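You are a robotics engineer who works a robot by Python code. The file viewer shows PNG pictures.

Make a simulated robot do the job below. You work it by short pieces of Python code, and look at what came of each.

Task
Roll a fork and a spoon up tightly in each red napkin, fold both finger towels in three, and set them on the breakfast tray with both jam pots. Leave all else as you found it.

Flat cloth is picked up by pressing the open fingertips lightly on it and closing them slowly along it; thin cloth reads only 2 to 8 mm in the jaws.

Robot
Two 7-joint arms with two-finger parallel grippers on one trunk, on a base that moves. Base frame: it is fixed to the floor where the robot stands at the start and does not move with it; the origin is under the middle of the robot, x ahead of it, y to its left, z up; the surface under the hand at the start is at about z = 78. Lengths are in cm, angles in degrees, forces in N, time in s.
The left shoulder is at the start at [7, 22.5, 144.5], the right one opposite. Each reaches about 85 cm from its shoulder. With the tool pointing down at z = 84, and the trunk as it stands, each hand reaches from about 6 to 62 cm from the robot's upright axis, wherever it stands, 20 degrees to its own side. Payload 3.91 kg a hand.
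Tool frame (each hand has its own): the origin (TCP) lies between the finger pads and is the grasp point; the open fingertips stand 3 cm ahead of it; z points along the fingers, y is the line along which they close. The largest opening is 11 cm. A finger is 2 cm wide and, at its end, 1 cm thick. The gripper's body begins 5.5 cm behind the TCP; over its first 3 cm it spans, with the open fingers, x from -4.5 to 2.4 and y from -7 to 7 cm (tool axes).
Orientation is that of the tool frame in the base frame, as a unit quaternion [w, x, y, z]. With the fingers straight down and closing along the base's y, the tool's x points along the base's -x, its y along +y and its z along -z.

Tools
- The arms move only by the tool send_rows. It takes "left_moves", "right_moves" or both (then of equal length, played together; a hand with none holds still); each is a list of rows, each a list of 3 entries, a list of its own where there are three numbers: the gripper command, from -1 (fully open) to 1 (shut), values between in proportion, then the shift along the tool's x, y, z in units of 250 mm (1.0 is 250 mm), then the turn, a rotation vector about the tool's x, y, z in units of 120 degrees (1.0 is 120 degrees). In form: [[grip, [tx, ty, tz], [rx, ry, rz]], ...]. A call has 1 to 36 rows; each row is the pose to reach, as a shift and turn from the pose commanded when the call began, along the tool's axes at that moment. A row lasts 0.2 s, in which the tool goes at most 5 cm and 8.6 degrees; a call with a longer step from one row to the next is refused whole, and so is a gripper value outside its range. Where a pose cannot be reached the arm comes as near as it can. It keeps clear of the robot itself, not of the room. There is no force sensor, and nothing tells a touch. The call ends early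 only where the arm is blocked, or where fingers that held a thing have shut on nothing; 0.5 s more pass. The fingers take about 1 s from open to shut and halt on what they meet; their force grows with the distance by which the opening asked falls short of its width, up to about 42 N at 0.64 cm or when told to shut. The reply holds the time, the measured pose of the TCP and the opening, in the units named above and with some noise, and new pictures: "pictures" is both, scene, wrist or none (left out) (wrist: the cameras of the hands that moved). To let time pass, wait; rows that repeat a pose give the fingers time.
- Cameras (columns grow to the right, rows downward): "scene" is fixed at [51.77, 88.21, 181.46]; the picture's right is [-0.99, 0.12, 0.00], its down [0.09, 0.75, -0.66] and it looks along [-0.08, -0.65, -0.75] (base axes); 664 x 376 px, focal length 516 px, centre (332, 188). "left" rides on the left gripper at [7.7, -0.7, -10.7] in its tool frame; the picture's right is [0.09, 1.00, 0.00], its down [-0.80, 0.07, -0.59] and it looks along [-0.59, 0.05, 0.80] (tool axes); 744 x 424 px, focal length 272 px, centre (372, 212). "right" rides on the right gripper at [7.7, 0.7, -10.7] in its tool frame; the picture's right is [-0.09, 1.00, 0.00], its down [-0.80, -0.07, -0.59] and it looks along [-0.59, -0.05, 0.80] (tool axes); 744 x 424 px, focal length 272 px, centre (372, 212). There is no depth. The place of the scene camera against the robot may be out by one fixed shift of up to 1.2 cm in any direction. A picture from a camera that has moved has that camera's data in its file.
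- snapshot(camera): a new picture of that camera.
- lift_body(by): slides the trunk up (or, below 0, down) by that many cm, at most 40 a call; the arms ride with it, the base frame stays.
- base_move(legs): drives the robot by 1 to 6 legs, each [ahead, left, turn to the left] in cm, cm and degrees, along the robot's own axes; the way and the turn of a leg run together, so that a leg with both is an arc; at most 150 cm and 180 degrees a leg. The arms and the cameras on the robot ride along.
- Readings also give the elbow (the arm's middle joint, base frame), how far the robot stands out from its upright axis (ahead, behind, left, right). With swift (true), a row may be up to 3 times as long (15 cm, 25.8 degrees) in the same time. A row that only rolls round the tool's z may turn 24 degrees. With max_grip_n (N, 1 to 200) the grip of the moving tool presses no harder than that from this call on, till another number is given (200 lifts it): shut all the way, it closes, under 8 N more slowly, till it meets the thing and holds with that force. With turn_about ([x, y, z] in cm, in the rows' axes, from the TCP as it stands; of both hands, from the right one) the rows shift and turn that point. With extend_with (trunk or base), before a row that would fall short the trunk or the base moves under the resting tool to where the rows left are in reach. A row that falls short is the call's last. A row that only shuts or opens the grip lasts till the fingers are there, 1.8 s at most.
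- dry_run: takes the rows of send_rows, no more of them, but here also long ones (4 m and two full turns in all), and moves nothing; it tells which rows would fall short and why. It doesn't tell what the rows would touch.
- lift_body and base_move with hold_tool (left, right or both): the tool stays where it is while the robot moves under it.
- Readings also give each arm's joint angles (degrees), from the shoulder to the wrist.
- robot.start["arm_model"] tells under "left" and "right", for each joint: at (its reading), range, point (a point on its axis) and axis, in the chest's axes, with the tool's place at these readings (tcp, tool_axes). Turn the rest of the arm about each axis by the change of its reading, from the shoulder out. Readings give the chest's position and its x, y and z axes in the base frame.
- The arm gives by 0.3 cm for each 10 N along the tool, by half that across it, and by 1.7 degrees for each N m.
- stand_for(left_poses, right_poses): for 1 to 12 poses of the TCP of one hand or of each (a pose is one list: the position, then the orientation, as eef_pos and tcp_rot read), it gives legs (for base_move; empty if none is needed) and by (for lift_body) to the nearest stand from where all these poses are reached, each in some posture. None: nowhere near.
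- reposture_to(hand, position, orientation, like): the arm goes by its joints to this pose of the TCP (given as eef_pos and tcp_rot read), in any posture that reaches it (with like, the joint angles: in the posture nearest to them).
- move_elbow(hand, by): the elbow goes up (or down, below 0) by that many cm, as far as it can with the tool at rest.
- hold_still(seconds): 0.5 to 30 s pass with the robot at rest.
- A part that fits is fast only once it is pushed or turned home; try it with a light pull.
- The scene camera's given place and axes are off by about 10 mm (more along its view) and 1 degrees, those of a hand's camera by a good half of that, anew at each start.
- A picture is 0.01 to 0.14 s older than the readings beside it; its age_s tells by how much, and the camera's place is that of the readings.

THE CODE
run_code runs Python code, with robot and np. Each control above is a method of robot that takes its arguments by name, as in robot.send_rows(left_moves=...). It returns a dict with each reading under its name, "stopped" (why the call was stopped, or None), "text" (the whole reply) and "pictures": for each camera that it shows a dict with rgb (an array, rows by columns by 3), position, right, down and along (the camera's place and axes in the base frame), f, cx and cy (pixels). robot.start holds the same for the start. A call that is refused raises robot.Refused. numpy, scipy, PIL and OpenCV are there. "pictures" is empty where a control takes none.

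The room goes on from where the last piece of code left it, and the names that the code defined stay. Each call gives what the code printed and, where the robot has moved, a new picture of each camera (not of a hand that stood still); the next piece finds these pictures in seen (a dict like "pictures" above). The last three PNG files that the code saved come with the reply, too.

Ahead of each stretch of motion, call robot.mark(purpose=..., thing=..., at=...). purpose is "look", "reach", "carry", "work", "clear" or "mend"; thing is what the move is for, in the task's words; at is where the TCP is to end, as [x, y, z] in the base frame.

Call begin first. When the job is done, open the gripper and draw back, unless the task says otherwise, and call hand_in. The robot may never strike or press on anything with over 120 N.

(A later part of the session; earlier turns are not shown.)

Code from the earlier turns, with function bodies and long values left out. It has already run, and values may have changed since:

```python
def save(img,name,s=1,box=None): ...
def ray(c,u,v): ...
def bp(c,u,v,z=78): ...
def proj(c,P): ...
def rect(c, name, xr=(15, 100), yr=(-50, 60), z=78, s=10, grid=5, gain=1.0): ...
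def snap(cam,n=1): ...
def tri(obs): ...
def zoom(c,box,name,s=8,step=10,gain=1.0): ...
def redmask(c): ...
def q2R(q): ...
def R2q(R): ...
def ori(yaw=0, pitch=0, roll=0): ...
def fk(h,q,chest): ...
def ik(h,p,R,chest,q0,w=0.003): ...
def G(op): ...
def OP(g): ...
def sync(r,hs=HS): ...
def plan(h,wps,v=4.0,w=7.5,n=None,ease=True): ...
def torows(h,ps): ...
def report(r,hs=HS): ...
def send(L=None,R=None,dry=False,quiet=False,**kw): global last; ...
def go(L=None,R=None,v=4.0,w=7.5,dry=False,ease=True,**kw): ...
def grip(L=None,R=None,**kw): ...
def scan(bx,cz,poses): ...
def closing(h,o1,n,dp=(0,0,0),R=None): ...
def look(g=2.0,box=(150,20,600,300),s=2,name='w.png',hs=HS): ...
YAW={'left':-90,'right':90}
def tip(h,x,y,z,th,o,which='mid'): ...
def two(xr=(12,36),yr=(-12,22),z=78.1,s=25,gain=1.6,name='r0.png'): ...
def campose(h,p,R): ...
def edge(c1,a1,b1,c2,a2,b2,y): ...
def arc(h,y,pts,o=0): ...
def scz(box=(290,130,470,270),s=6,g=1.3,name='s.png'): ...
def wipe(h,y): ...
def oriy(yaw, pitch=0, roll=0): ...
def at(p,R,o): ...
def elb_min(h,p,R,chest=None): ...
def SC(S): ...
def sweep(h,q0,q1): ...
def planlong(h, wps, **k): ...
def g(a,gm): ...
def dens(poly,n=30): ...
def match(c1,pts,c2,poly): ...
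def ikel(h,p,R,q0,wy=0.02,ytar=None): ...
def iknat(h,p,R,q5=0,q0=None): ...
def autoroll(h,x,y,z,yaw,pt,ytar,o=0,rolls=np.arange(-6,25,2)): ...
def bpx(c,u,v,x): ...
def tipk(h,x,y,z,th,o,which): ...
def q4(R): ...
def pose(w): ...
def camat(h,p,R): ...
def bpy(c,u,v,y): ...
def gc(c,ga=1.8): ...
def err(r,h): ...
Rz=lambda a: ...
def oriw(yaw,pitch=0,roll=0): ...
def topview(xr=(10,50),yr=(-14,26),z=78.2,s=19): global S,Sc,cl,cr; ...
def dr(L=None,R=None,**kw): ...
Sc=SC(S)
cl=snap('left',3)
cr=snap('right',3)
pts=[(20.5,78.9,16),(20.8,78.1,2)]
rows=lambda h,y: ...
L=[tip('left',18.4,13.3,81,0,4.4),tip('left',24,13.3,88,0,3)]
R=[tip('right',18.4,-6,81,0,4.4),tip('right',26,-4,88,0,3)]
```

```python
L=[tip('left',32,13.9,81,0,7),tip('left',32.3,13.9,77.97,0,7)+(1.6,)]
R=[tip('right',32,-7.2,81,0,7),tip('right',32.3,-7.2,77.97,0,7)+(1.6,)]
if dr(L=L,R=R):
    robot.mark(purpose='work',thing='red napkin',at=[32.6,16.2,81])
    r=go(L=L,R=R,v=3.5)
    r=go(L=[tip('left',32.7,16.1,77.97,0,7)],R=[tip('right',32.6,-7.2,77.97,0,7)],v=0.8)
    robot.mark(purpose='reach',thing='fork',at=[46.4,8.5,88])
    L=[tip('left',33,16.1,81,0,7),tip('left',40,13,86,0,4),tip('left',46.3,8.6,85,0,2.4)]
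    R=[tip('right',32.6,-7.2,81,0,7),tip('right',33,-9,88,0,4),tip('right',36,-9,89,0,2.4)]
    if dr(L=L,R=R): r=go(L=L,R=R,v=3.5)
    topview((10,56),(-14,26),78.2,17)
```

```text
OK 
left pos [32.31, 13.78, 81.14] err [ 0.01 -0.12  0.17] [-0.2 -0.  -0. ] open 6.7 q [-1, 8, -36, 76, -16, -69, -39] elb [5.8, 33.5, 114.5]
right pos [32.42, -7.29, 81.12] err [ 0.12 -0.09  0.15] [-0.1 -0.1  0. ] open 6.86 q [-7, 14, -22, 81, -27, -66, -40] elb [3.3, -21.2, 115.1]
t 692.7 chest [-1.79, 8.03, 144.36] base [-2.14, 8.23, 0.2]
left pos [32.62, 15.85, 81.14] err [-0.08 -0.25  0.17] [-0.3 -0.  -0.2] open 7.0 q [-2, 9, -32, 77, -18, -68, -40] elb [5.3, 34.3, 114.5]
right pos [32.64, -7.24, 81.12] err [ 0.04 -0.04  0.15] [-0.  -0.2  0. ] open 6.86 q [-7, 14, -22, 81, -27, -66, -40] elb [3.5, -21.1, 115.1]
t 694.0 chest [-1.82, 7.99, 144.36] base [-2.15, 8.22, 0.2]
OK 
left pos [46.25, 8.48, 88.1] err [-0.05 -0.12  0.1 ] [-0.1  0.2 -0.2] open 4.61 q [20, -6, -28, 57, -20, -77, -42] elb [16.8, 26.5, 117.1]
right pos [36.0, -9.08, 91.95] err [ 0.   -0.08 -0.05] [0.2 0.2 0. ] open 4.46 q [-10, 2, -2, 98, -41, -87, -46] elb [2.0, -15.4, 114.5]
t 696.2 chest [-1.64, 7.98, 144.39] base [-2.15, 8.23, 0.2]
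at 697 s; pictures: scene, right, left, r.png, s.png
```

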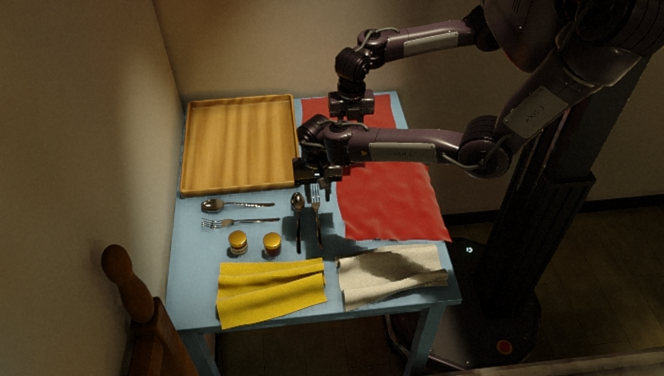

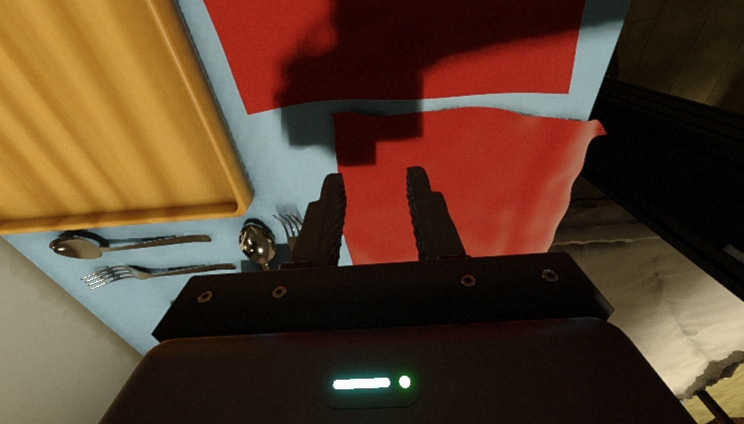

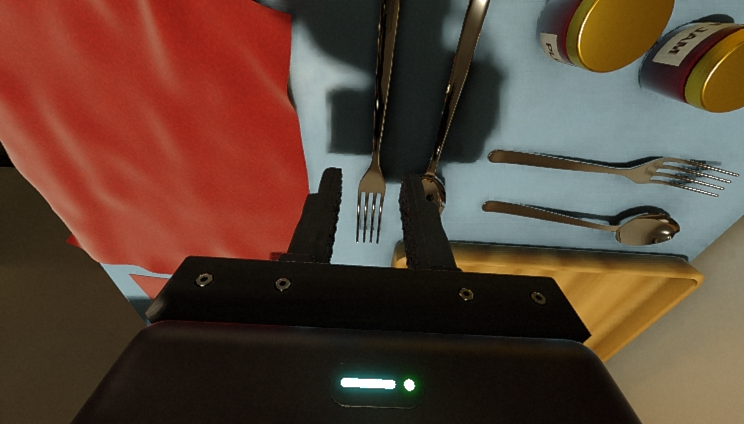

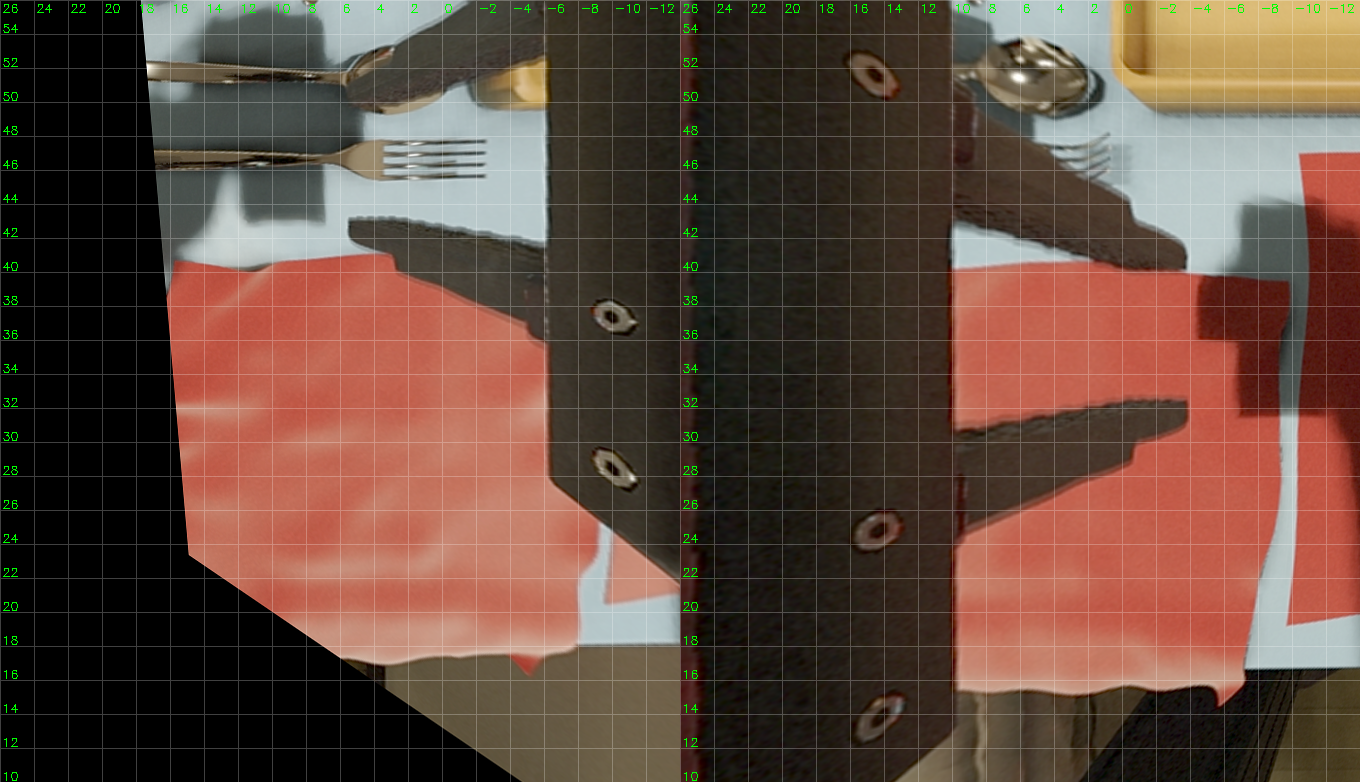

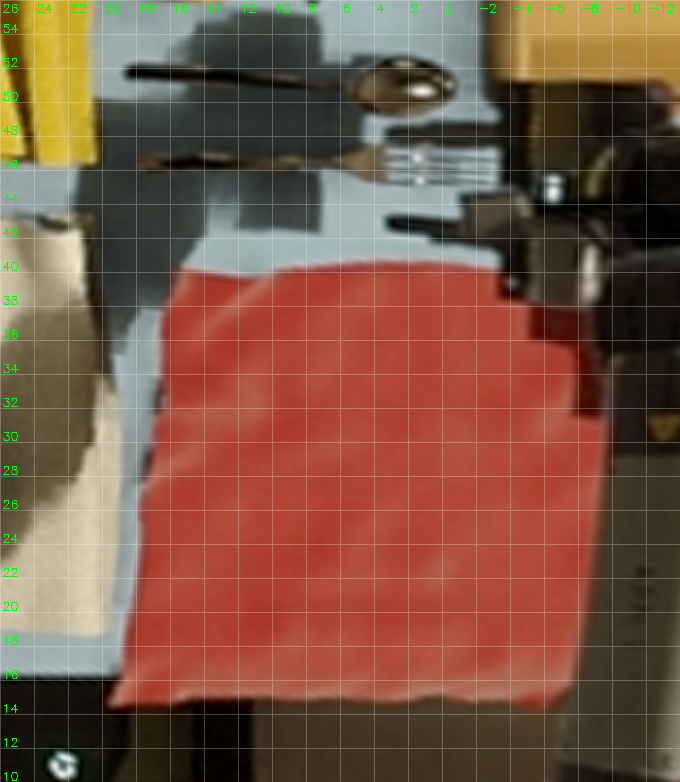

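```python
RL=ori(-90,0); RR=ori(90,0)
robot.mark(purpose='reach',thing='fork',at=[46.5,8.6,81.3])
r=go(L=[((46.5,8.6,81.3),RL,2.4)],v=2.5)
r=grip(L=0,max_grip_n=15)
print(r['left_opening'])
if 0.4<r['left_opening']<1.0:
    robot.mark(purpose='carry',thing='fork',at=[28.2,4.1,81.55])
    L=[((46,8.4,84.5),RL,None),((37,6,86),RL,None),((28.6,4.3,84.3),RL,None),((28.2,4.2,81.55),RL,None,1.5)]
    R=[((36,-14,93),RR,2.4)]
    if dr(L=L,R=R): r=go(L=L,R=R,v=3.5)
look(2.0,(150,0,600,300),2,hs=['left'])
```

```text
left pos [46.49, 8.6, 81.36] err [-0.01  0.    0.06] [ 0.1  0.1 -0.2] open 2.39 q [28, -9, -32, 34, -15, -61, -45] elb [20.1, 24.7, 119.2]
t 698.9 chest [-1.57, 7.95, 144.38] base [-2.14, 8.23, 0.2]
left pos [46.55, 8.6, 81.37] err [0.05 0.   0.07] [ 0.2  0.1 -0.2] open 0.63 q [28, -10, -32, 33, -15, -61, -45] elb [20.2, 24.6, 119.2]
t 700.5 chest [-1.56, 7.96, 144.38] base [-2.14, 8.23, 0.2]
0.63
OK 
left pos [28.16, 4.21, 81.52] err [-0.04  0.01 -0.03] [-0.1  0.1 -0. ] open 0.63 q [3, 3, -51, 71, -11, -70, -29] elb [7.5, 30.4, 114.5]
right pos [36.0, -14.05, 93.03] err [ 0.   -0.05  0.03] [0.  0.2 0. ] open 2.36 q [-10, -1, 9, 100, -46, -89, -53] elb [1.7, -14.2, 114.5]
t 703.5 chest [-1.7, 7.95, 144.39] base [-2.14, 8.23, 0.2]
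at 704 s; pictures: scene, right, left, w.png
```

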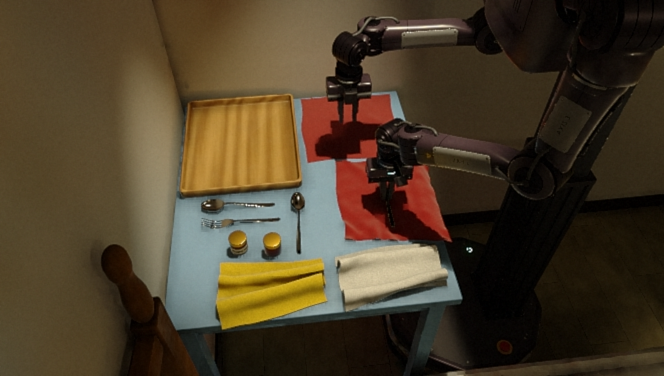

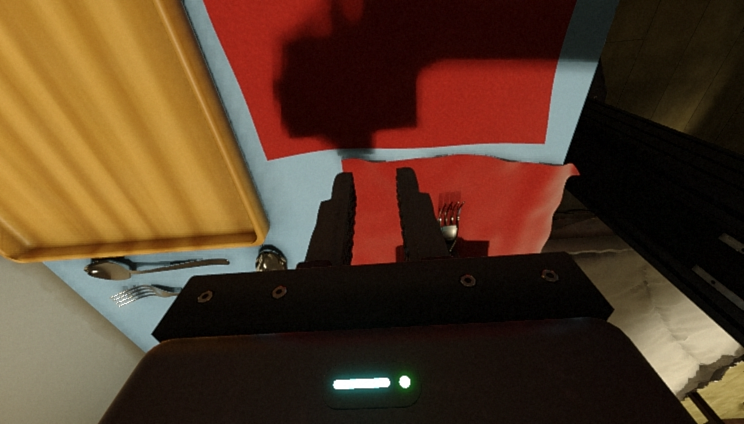

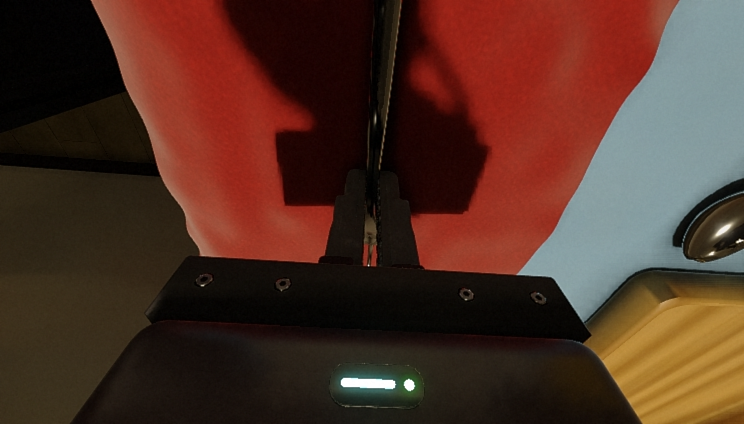

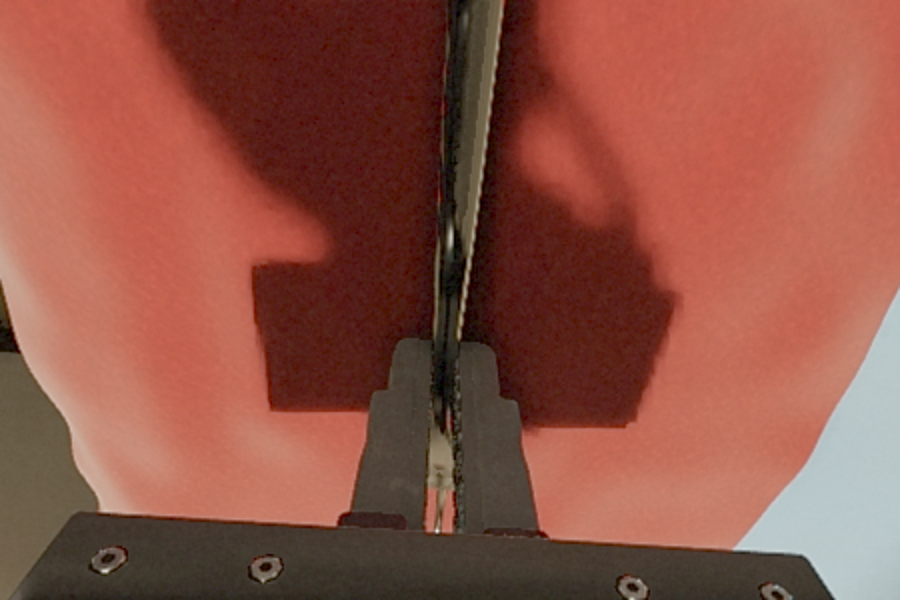

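```python
grip(L=2.4,quiet=True)
robot.mark(purpose='reach',thing='spoon',at=[51.2,8.8,86])
RS=ori(-93,0)
L=[((28.6,4.4,85),RL,2.4),((40,7,87.5),RL,2.4),((51,8.8,86),RS,2.4)]
if dr(L=L+[((51.2,8.8,81.4),RS,2.4)]): r=go(L=L,v=4)
topview((20,56),(-14,26),79,19)
```

```text
left hand would fall short: row 9, 10 (row 9: the arm would meet the robot's body; short by 0.6 cm and 0.0 degrees; the last pose is in reach with the trunk moved by -10.0 cm; with extend_with the robot looks for a place from which the rows are in reach) ||
at 704 s; pictures: scene, left, r.png, s.png
```

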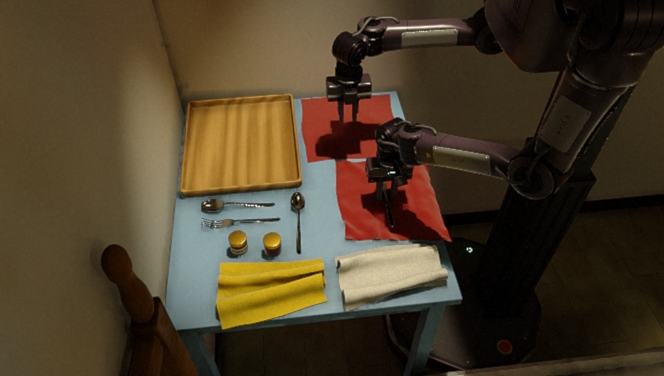

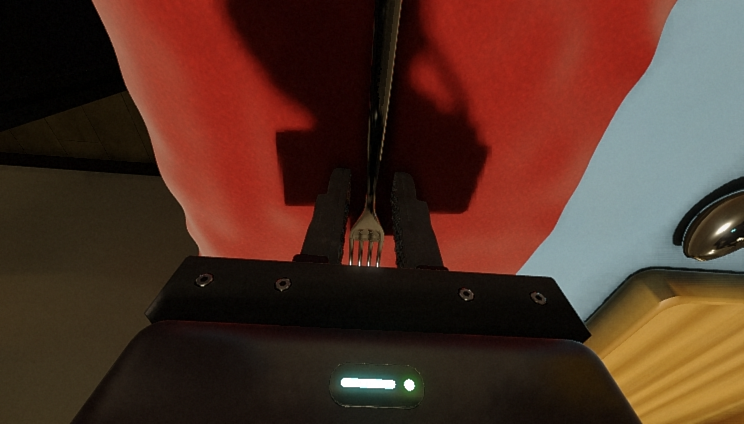

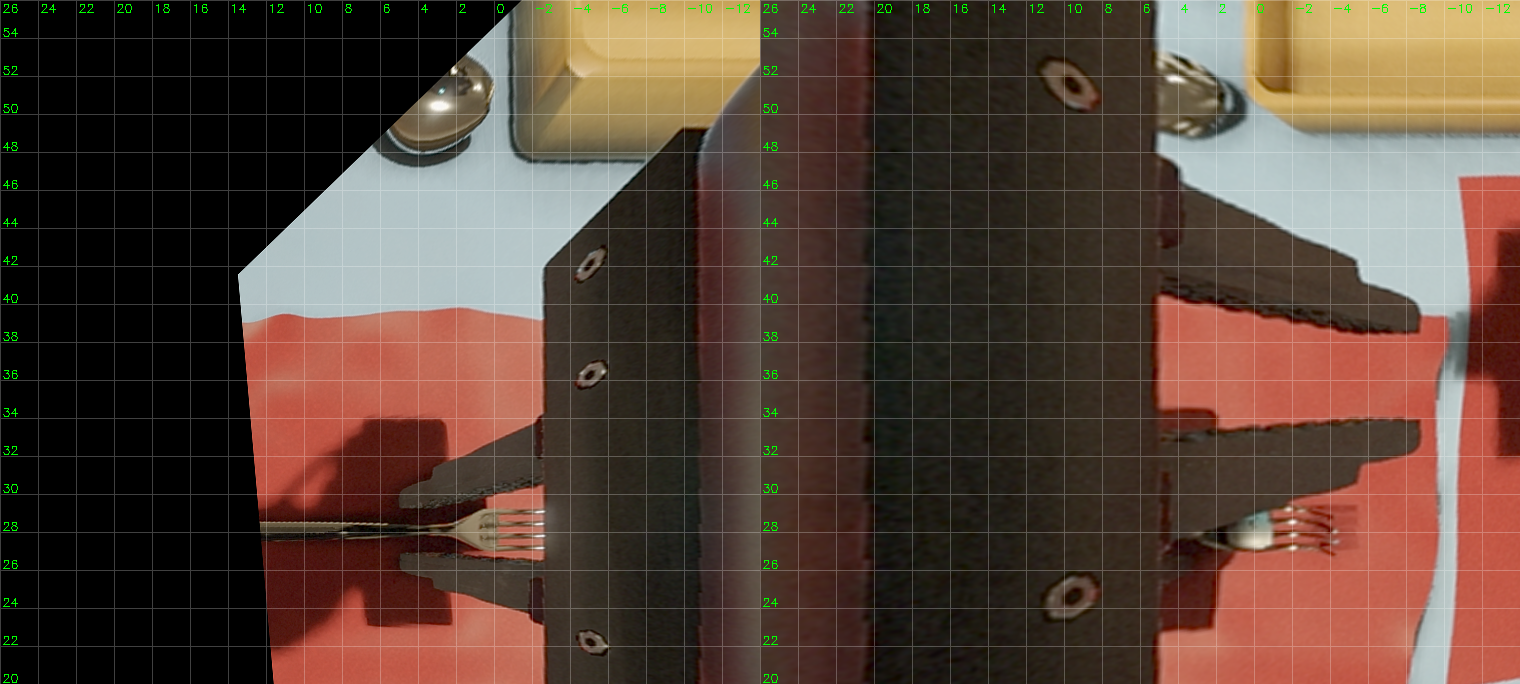

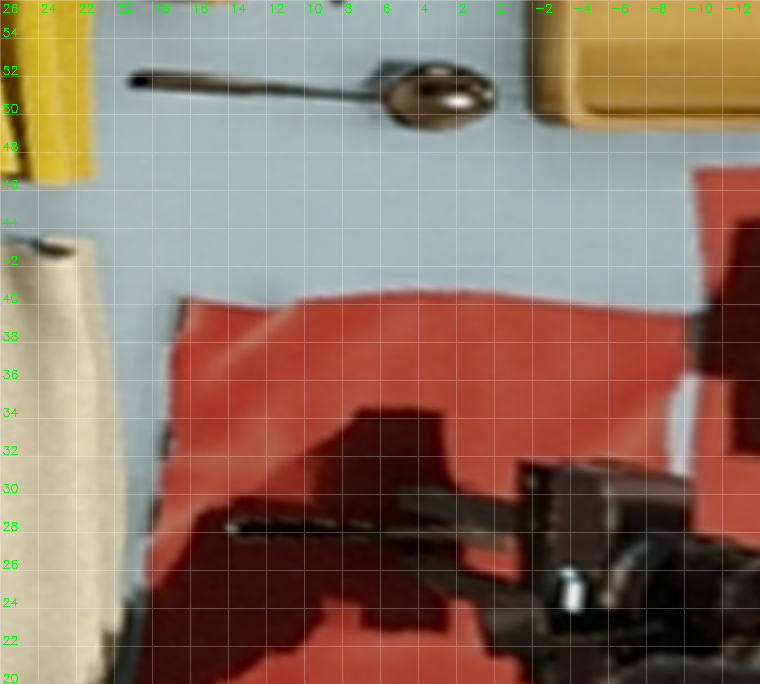

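```python
best=None
for pit,rol in [(0,-6),(0,-10),(-4,-6),(-6,-8)]:
    RS=ori(-93,pit,rol)
    L=[((28.6,4.4,85),RL,2.4),((40,7,87.5),ori(-91,pit/2,rol/2),2.4),at((51,8.8,83),RS,2.4)]
    print(pit,rol,end=' ')
    if dr(L=L+[at((51.1,8.8,78.35),RS,2.4)]): best=(pit,rol); break
if best:
    robot.mark(purpose='reach',thing='spoon',at=[51,9,86])
    r=go(L=L,v=4)
    topview((20,56),(-14,26),79,19)
```

```text
0 -6 left hand would fall short: row 10 (row 10: the arm is stretched; short by 1.1 cm and 0.0 degrees; the last pose is in reach with the trunk moved by -10.0 cm; with extend_with the robot looks for a place from which the rows are in reach) || 
0 -10 left hand would fall short: row 10 (row 10: the arm is stretched; short by 0.6 cm and 0.0 degrees; the last pose is in reach with the trunk moved by -10.0 cm; with extend_with the robot looks for a place from which the rows are in reach) || 
-4 -6 OK 
left pos [50.79, 9.03, 86.0] err [-0.   -0.08  0.02] [ 0.1  0.1 -0.1] open 2.43 q [28, -6, -26, 43, -23, -62, -45] elb [20.3, 26.5, 118.89]
t 706.5 chest [-1.62, 7.97, 144.39] base [-2.14, 8.23, 0.2]
at 707 s; pictures: scene, left, r.png, s.png
```

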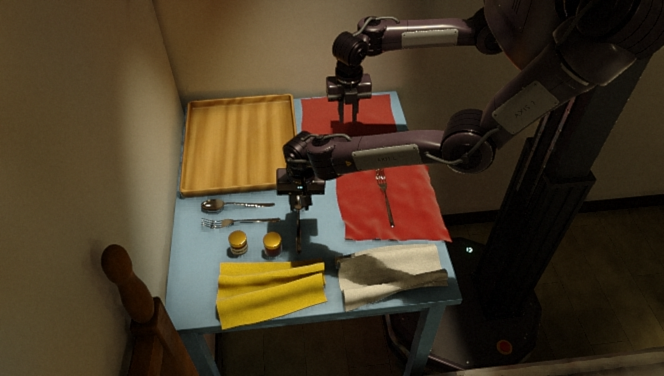

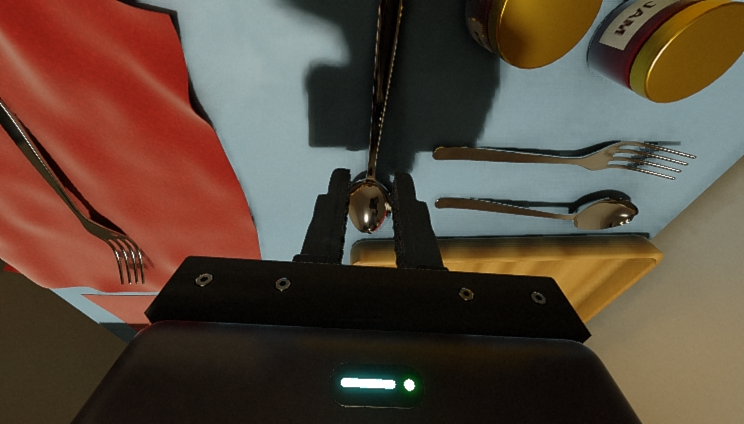

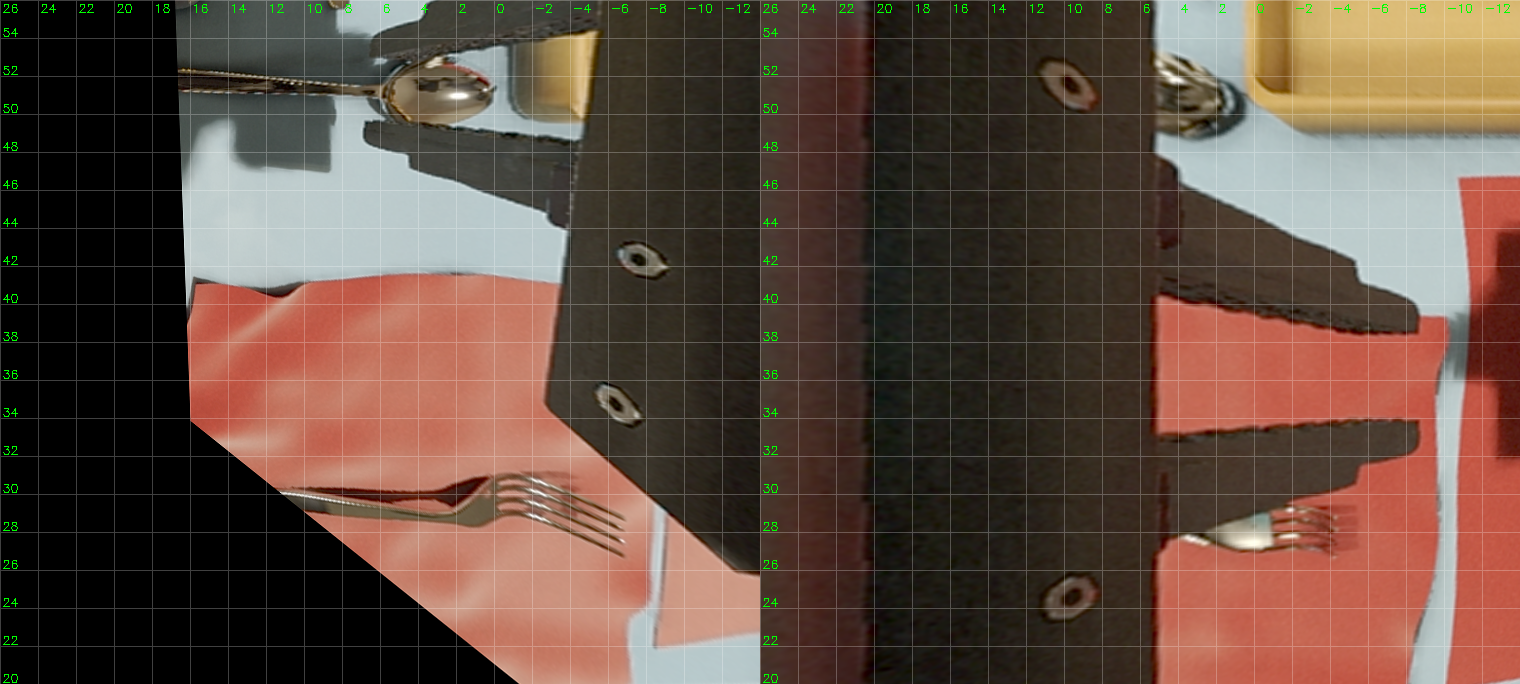

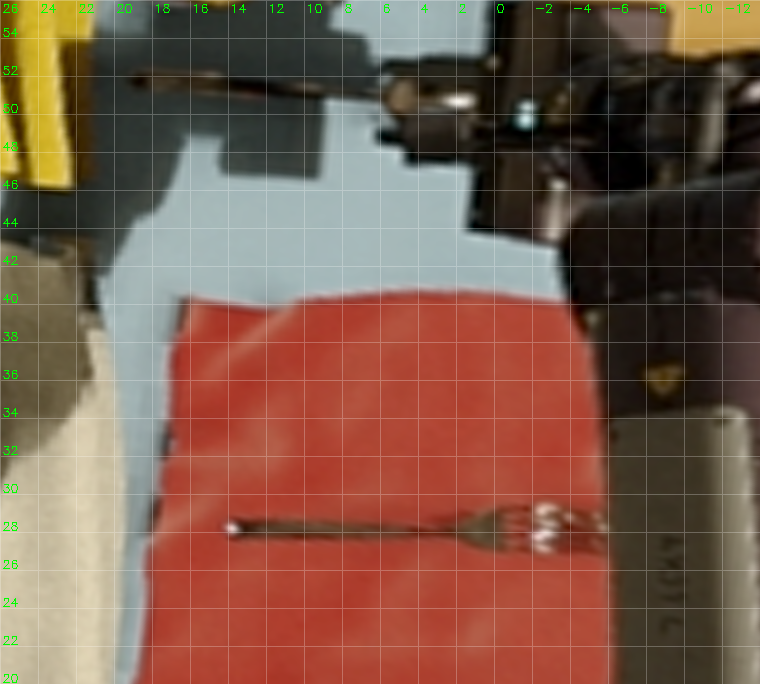

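```python
RS=ori(-93,-4,-6)
L=[at((51.22,8.8,78.4),RS,2.4)]
if dr(L=L):
    r=go(L=L,v=2.2); r=grip(L=0,max_grip_n=15)
    if 0.4<r['left_opening']<1.0 and not r['stopped']:
        RT=ori(-89.7,-2,-6)
        robot.mark(purpose='carry',thing='spoon',at=[28.1,4.3,82.6])
        k=lambda p,R,s=None:(at(p,R,0)[0],R,None)+((s,) if s else ())
        L=[k((50.3,8.6,82),RS),k((39,6.3,84),ori(-91,-3,-6)),k((28.6,4.1,82.6),RT),k((28.15,4.0,81.2),RT,1.5)]
        if dr(L=L): r=go(L=L,v=3.5)
look(2.0,(250,0,500,300),3,hs=['left'])
topview((20,40),(-10,20),80,25)
```

```text
OK 
left pos [51.18, 9.06, 81.26] err [ 0.17 -0.05 -0.12] [ 0.1  0.1 -0.1] open 2.43 q [38, -12, -26, 15, -15, -47, -53] elb [24.4, 23.4, 122.7]
t 707.9 chest [-1.56, 7.96, 144.39] base [-2.14, 8.23, 0.2]
left pos [51.18, 8.94, 81.3] err [ 0.17 -0.17 -0.08] [ 0.2  0.1 -0. ] open 0.58 q [39, -13, -26, 14, -15, -47, -53] elb [24.5, 23.2, 122.8]
t 710.6 chest [-1.55, 7.95, 144.38] base [-2.14, 8.23, 0.2]
OK 
left pos [28.06, 4.28, 84.15] err [ 0.01 -0.03 -0.03] [0.1 0.1 0.1] open 0.58 q [-2, 6, -48, 81, -15, -69, -28] elb [5.3, 32.4, 114.3]
t 712.9 chest [-1.67, 7.97, 144.33] base [-2.14, 8.23, 0.2]
at 713 s; pictures: scene, left, w.png, r.png, s.png
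```

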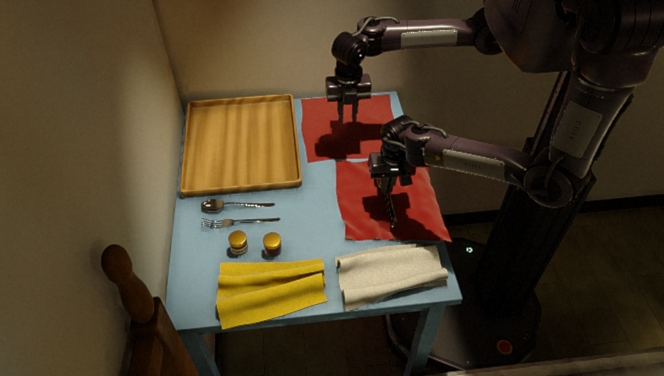

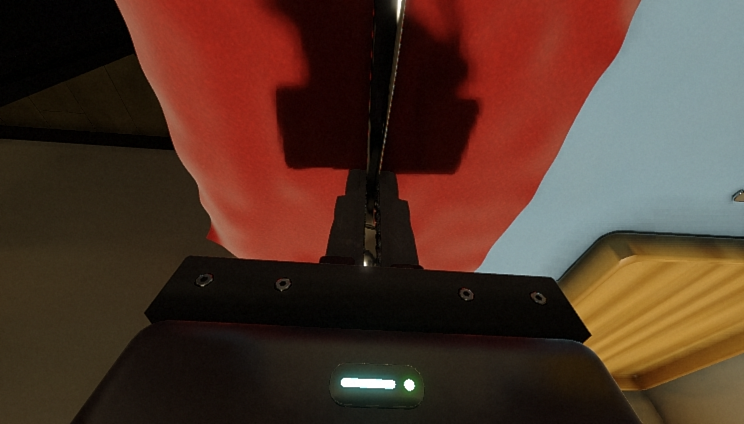

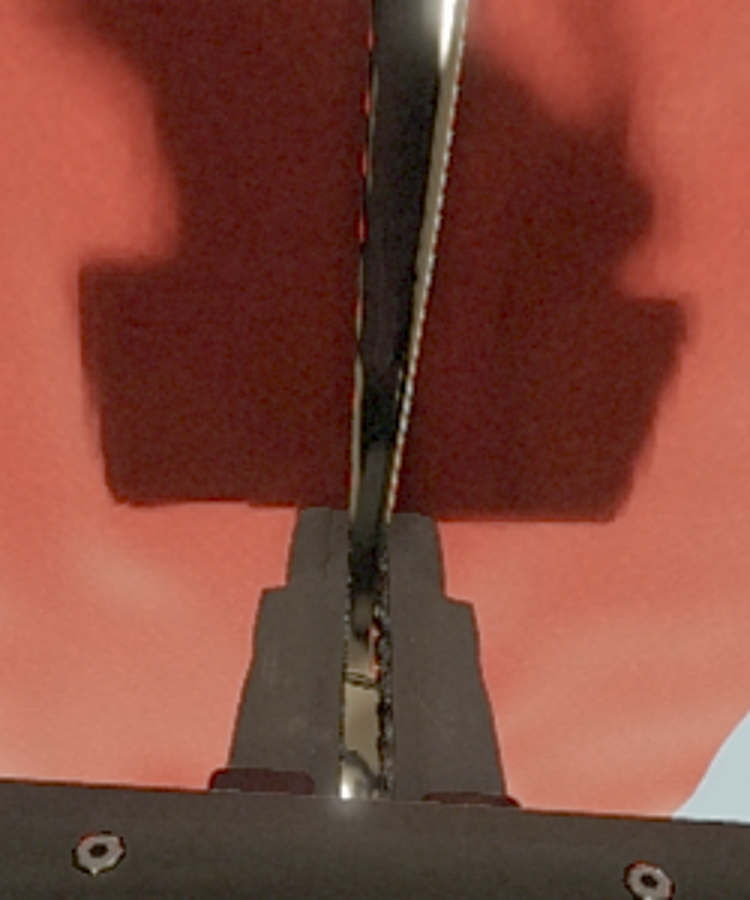

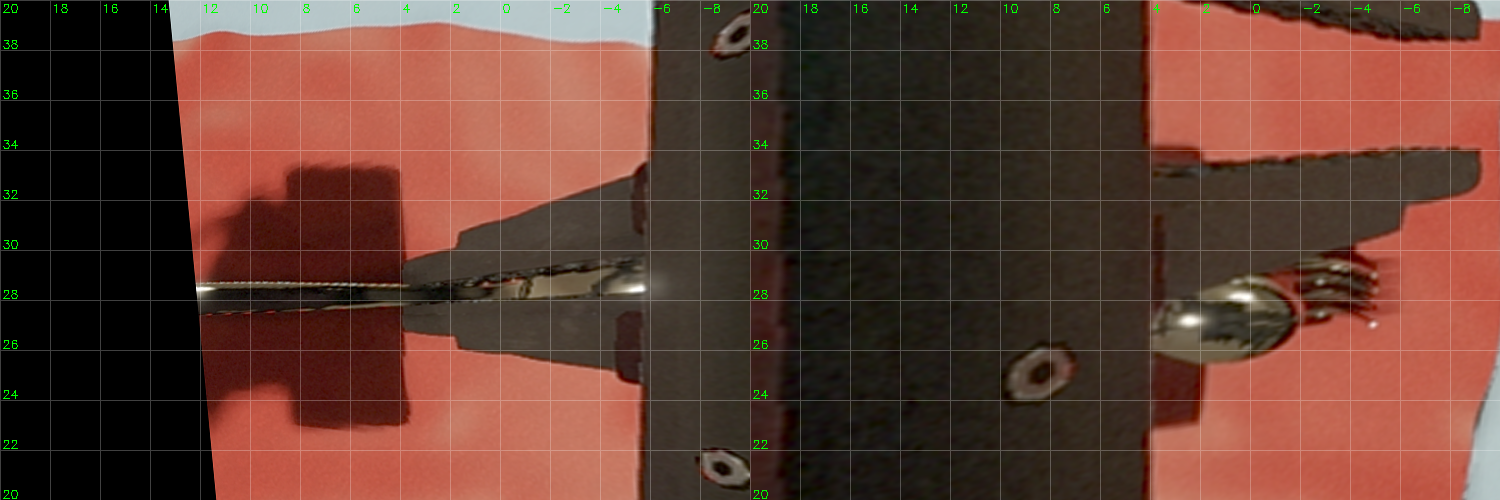

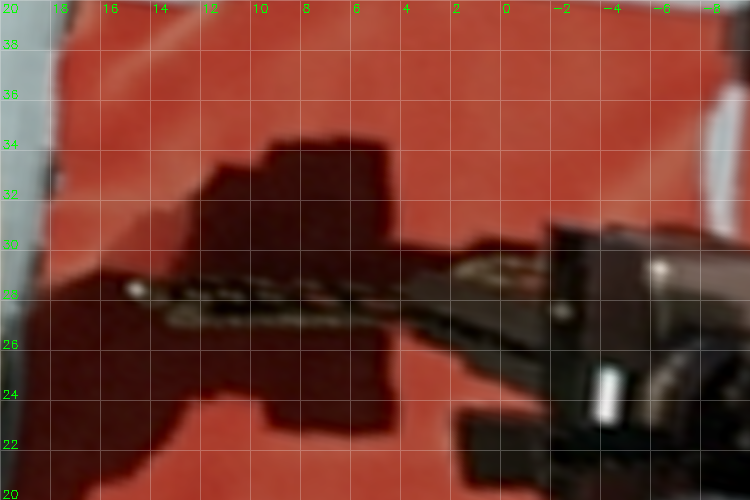

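```python
r=go(L=[k((28.15,3.9,79.55),RT)],v=0.8)
r=grip(L=2.2)
robot.mark(purpose='reach',thing='red napkin',at=[36.6,13.6,88])
L=[at((28.2,4.2,83),RT,2.2),tip('left',31,11,86,0,4),tip('left',35.5,13.8,86,0,4.6)]
R=[tip('right',36,-7.5,86,0,4.6)]
if dr(L=L,R=R): r=go(L=L,R=R,v=3.5)
topview((12,44),(-12,22),78.2,23)
look(2.0,(100,0,600,300),2)
```

```text
left pos [28.06, 4.15, 82.52] err [ 0.01 -0.06 -0.01] [0.  0.2 0.1] open 0.58 q [-1, 6, -49, 77, -14, -66, -28] elb [5.9, 32.0, 114.3]
t 713.9 chest [-1.7, 7.96, 144.33] base [-2.14, 8.23, 0.2]
left pos [28.06, 4.14, 82.52] err [ 0.01 -0.07 -0.01] [0.  0.2 0.1] open 2.18 q [-1, 6, -48, 77, -14, -66, -28] elb [5.9, 32.0, 114.3]
t 714.7 chest [-1.71, 7.96, 144.33] base [-2.14, 8.23, 0.2]
OK 
left pos [35.48, 13.77, 89.02] err [-0.02 -0.03  0.02] [-0.1 -0.1 -0. ] open 4.48 q [-2, 5, -27, 88, -27, -82, -36] elb [5.6, 32.3, 114.3]
right pos [36.03, -7.49, 89.01] err [0.03 0.01 0.01] [-0.2  0.  -0.1] open 4.66 q [-8, 7, -10, 92, -37, -82, -43] elb [3.0, -17.6, 114.49]
t 716.8 chest [-1.66, 8.02, 144.33] base [-2.14, 8.23, 0.2]
at 717 s; pictures: scene, right, left, r.png, s.png, w.png
```

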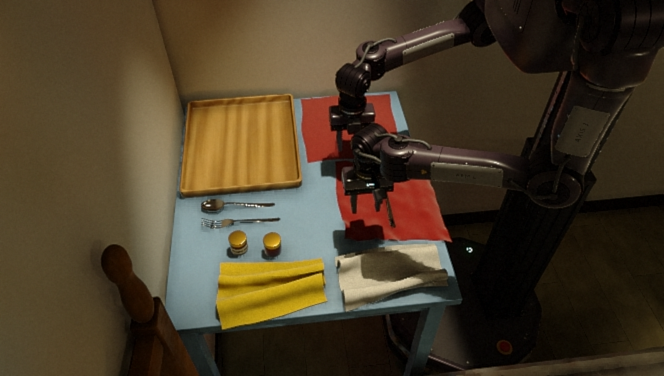

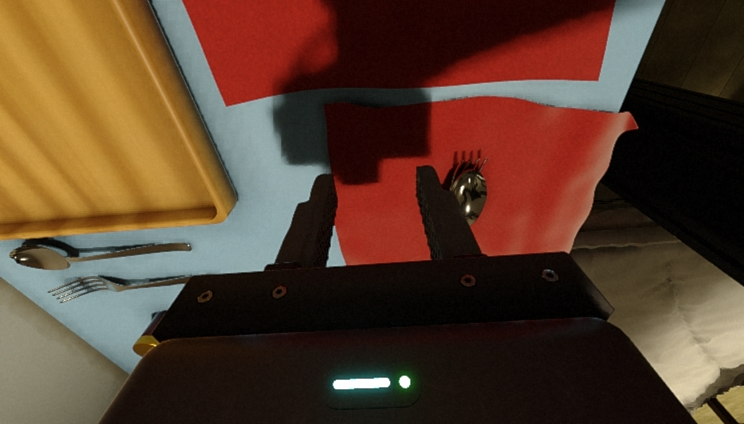

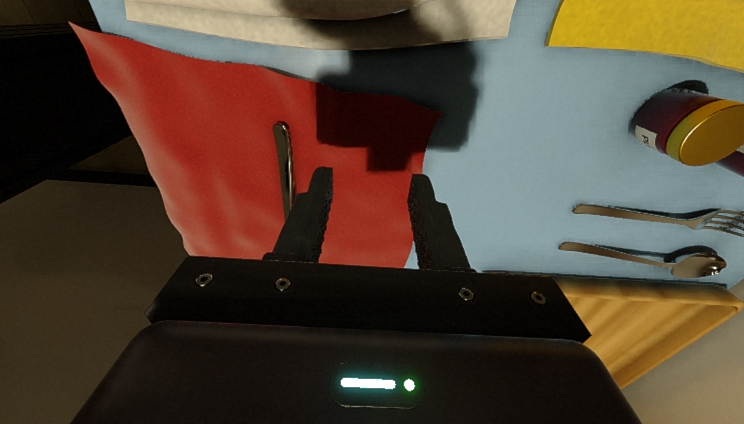

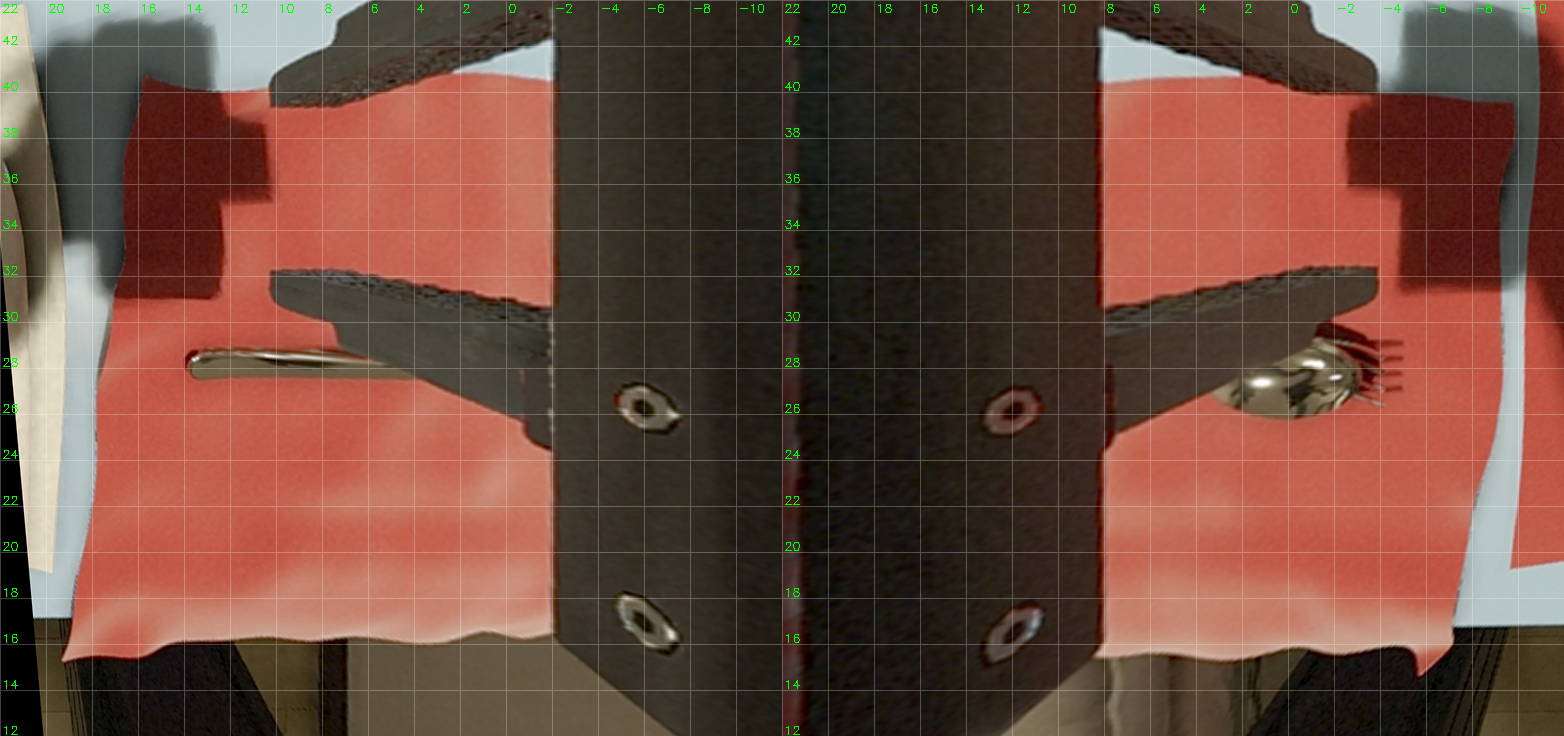

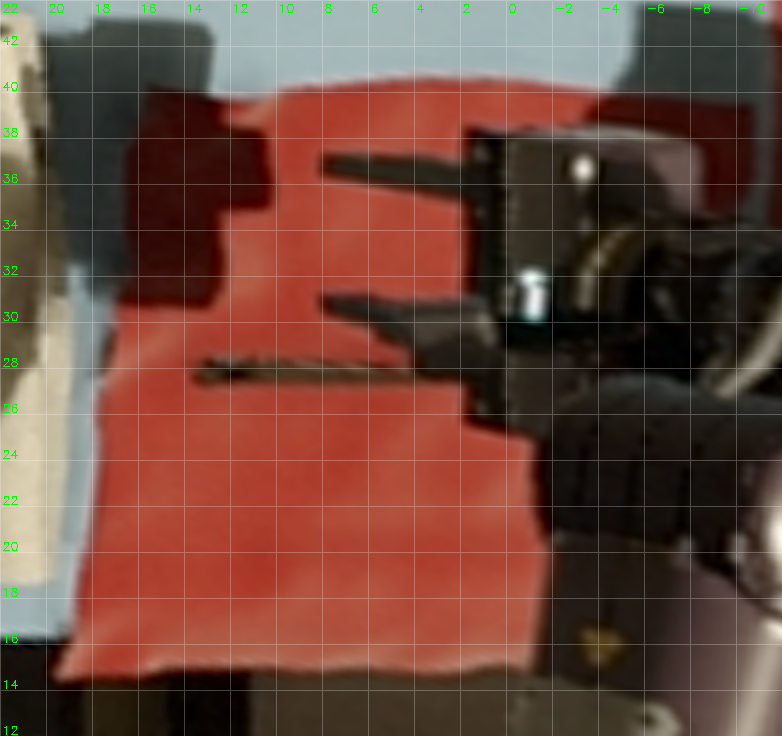

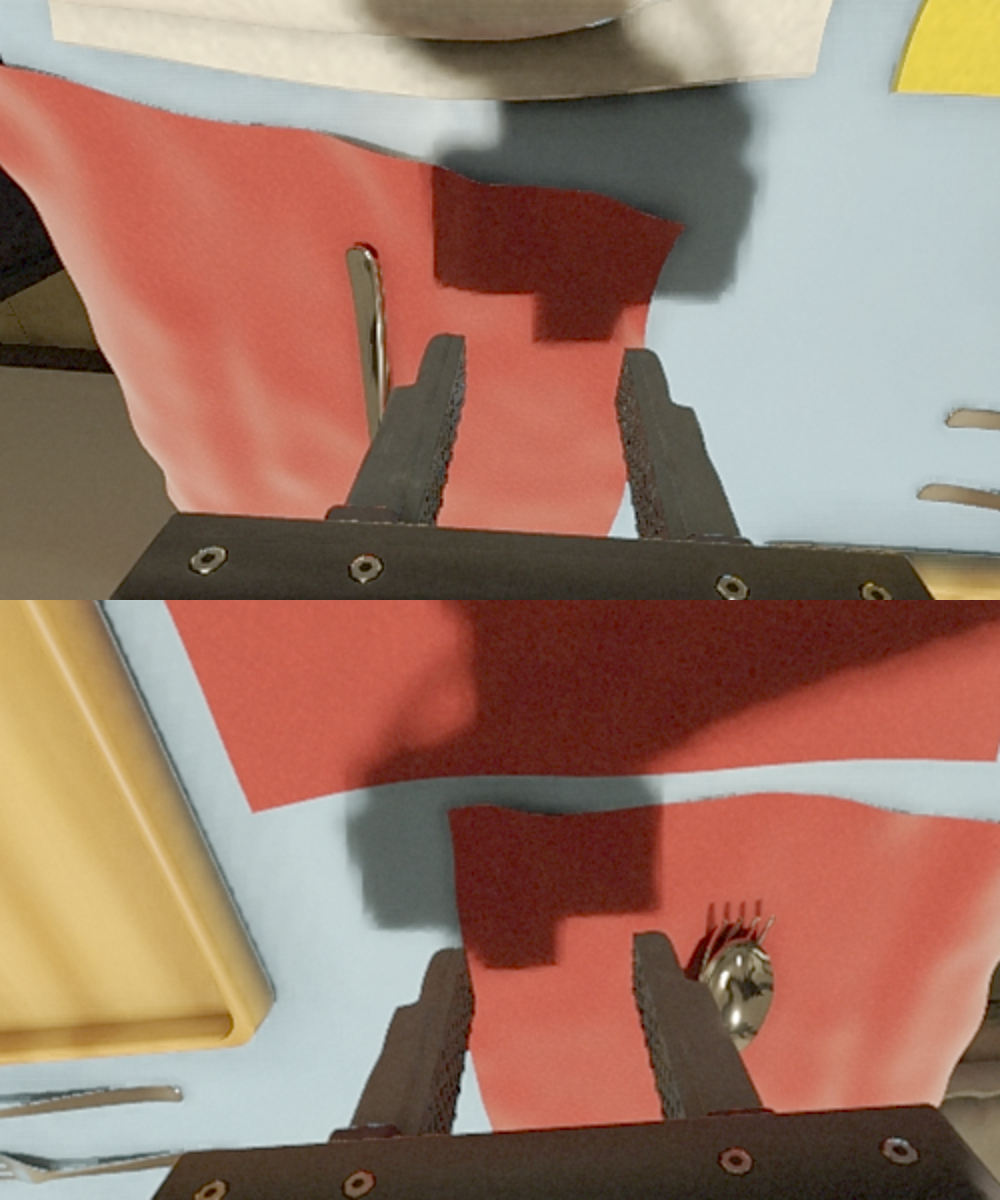

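```python
def pinch_rows(h,x,y,o0=4.6,keep='rear',z=77.88,R=None,steps=(3.8,3.0,2.2,1.4)):
    R=R or ori(YAW[h],0); n=np.array([1.,0,0]); s={'rear':-1,'front':1,'mid':0}[keep]
    return [(np.array([x,y,z+3])+s*n*(o0-o)/2,R,G(o)) for o in steps]
L=[tip('left',36.7,14.3,80.5,0,4.6),tip('left',36.7,14.3,77.88,0,4.6)+(1.6,)]
R=[tip('right',36.3,-7.4,80.5,0,4.6),tip('right',36.3,-7.4,77.88,0,4.6)+(1.6,)]
robot.mark(purpose='reach',thing='red napkin',at=[36.7,14.3,80.9])
r=go(L=L,R=R,v=3,quiet=True)
pl=pinch_rows('left',36.7,14.3); pr=pinch_rows('right',36.3,-7.4)
pl.append((pl[-1][0],pl[-1][1],1.0)); pr.append((pr[-1][0],pr[-1][1],1.0))
r=send(pl,pr,max_grip_n=15)
look(2.0,(150,20,600,300),2)
AL=[tip('left',34.3,14.4,79.6,-4,0),tip('left',32.2,14.7,81.4,-16,0),tip('left',29.6,15.0,81.6,-30,0),tip('left',27.0,15.2,80.2,-42,0)]
AR=[tip('right',34.0,-7.3,79.6,-4,0),tip('right',32.2,-7.1,81.5,-16,0),tip('right',29.8,-6.9,81.9,-30,0),tip('right',27.4,-6.8,80.6,-42,0)]
dr(L=AL,R=AR)
```

```text
left pos [35.17, 14.14, 81.14] err [ 0.07 -0.16  0.26] [-0.2 -0.  -0.2] open 0.22 q [3, 6, -34, 71, -19, -68, -39] elb [8.1, 32.8, 114.6]
right pos [34.84, -7.33, 81.13] err [0.14 0.07 0.25] [-0.1 -0.1 -0.2] open 0.22 q [-3, 13, -21, 77, -28, -67, -42] elb [5.2, -20.3, 114.9]
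t 722.7 chest [-1.79, 8.02, 144.35] base [-2.14, 8.23, 0.2]
OK
at 723 s; pictures: scene, right, left, w.png
```

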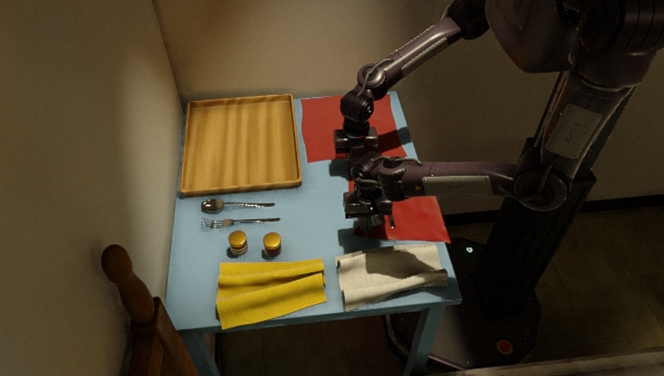

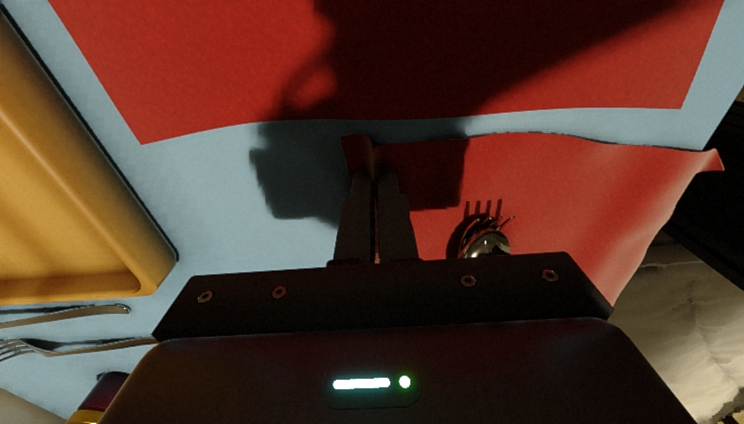

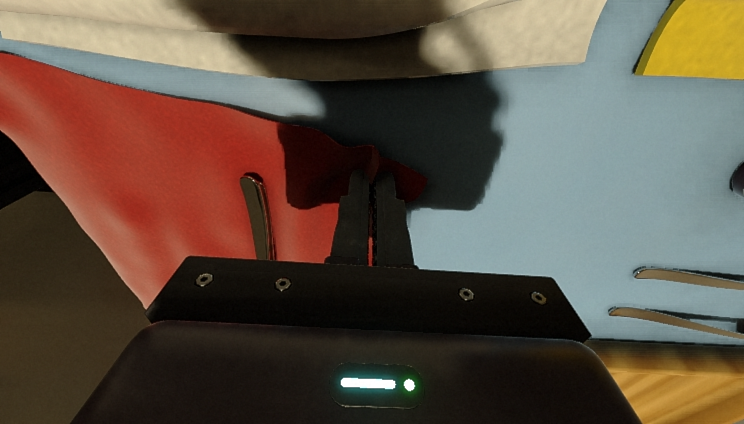

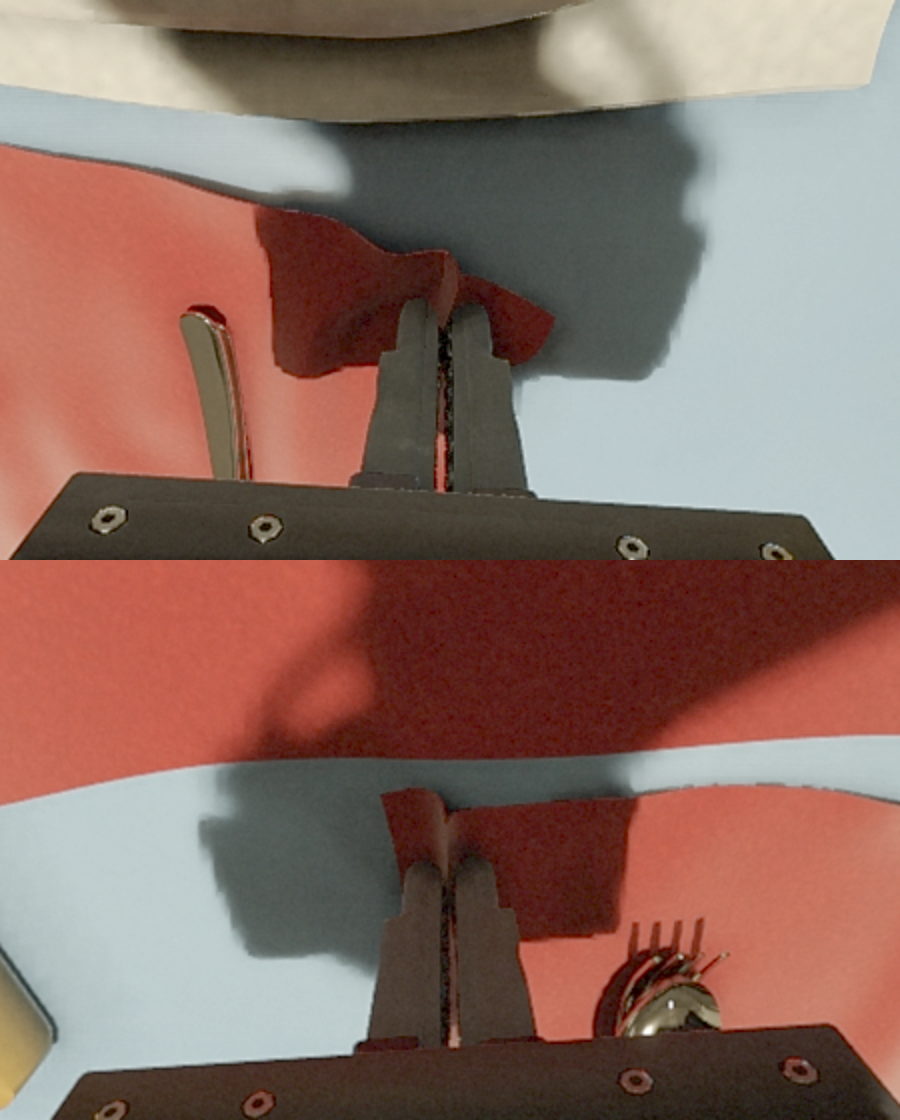

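```python
cr=snap('right',2); cl=snap('left',2)
print(bp(cr,484,213,78.1).round(1), bp(cl,252,178,78.6).round(1), bp(cr,490,243,80.1).round(1))
robot.mark(purpose='work',thing='red napkin',at=[25,15.2,82.4])
r=go(L=AL[:3],R=AR[:3],v=1.8)
print(r['right_elbow'])
look(2.0,(150,20,600,300),2)
scz((330,130,480,260),6,1.5)
```

```text
[28.  -4.1 78.1] [28.5 14.  78.6] [28.2 -3.4 80.1]
left pos [28.08, 14.94, 84.25] err [-0.02 -0.06  0.05] [-0.1 -0.3 -0.3] open 0.22 q [6, 30, -83, 91, 36, -53, -37] elb [7.9, 43.7, 117.5]
right pos [28.31, -6.89, 84.54] err [0.01 0.01 0.04] [ 0.2 -0.3 -0. ] open 0.22 q [-14, 36, -56, 98, 28, -43, -48] elb [0.1, -30.6, 119.5]
t 724.4 chest [-1.85, 8.01, 144.35] base [-2.15, 8.23, 0.2]
[0.1, -30.6, 119.5]
at 724 s; pictures: scene, right, left, w.png, s.png
```

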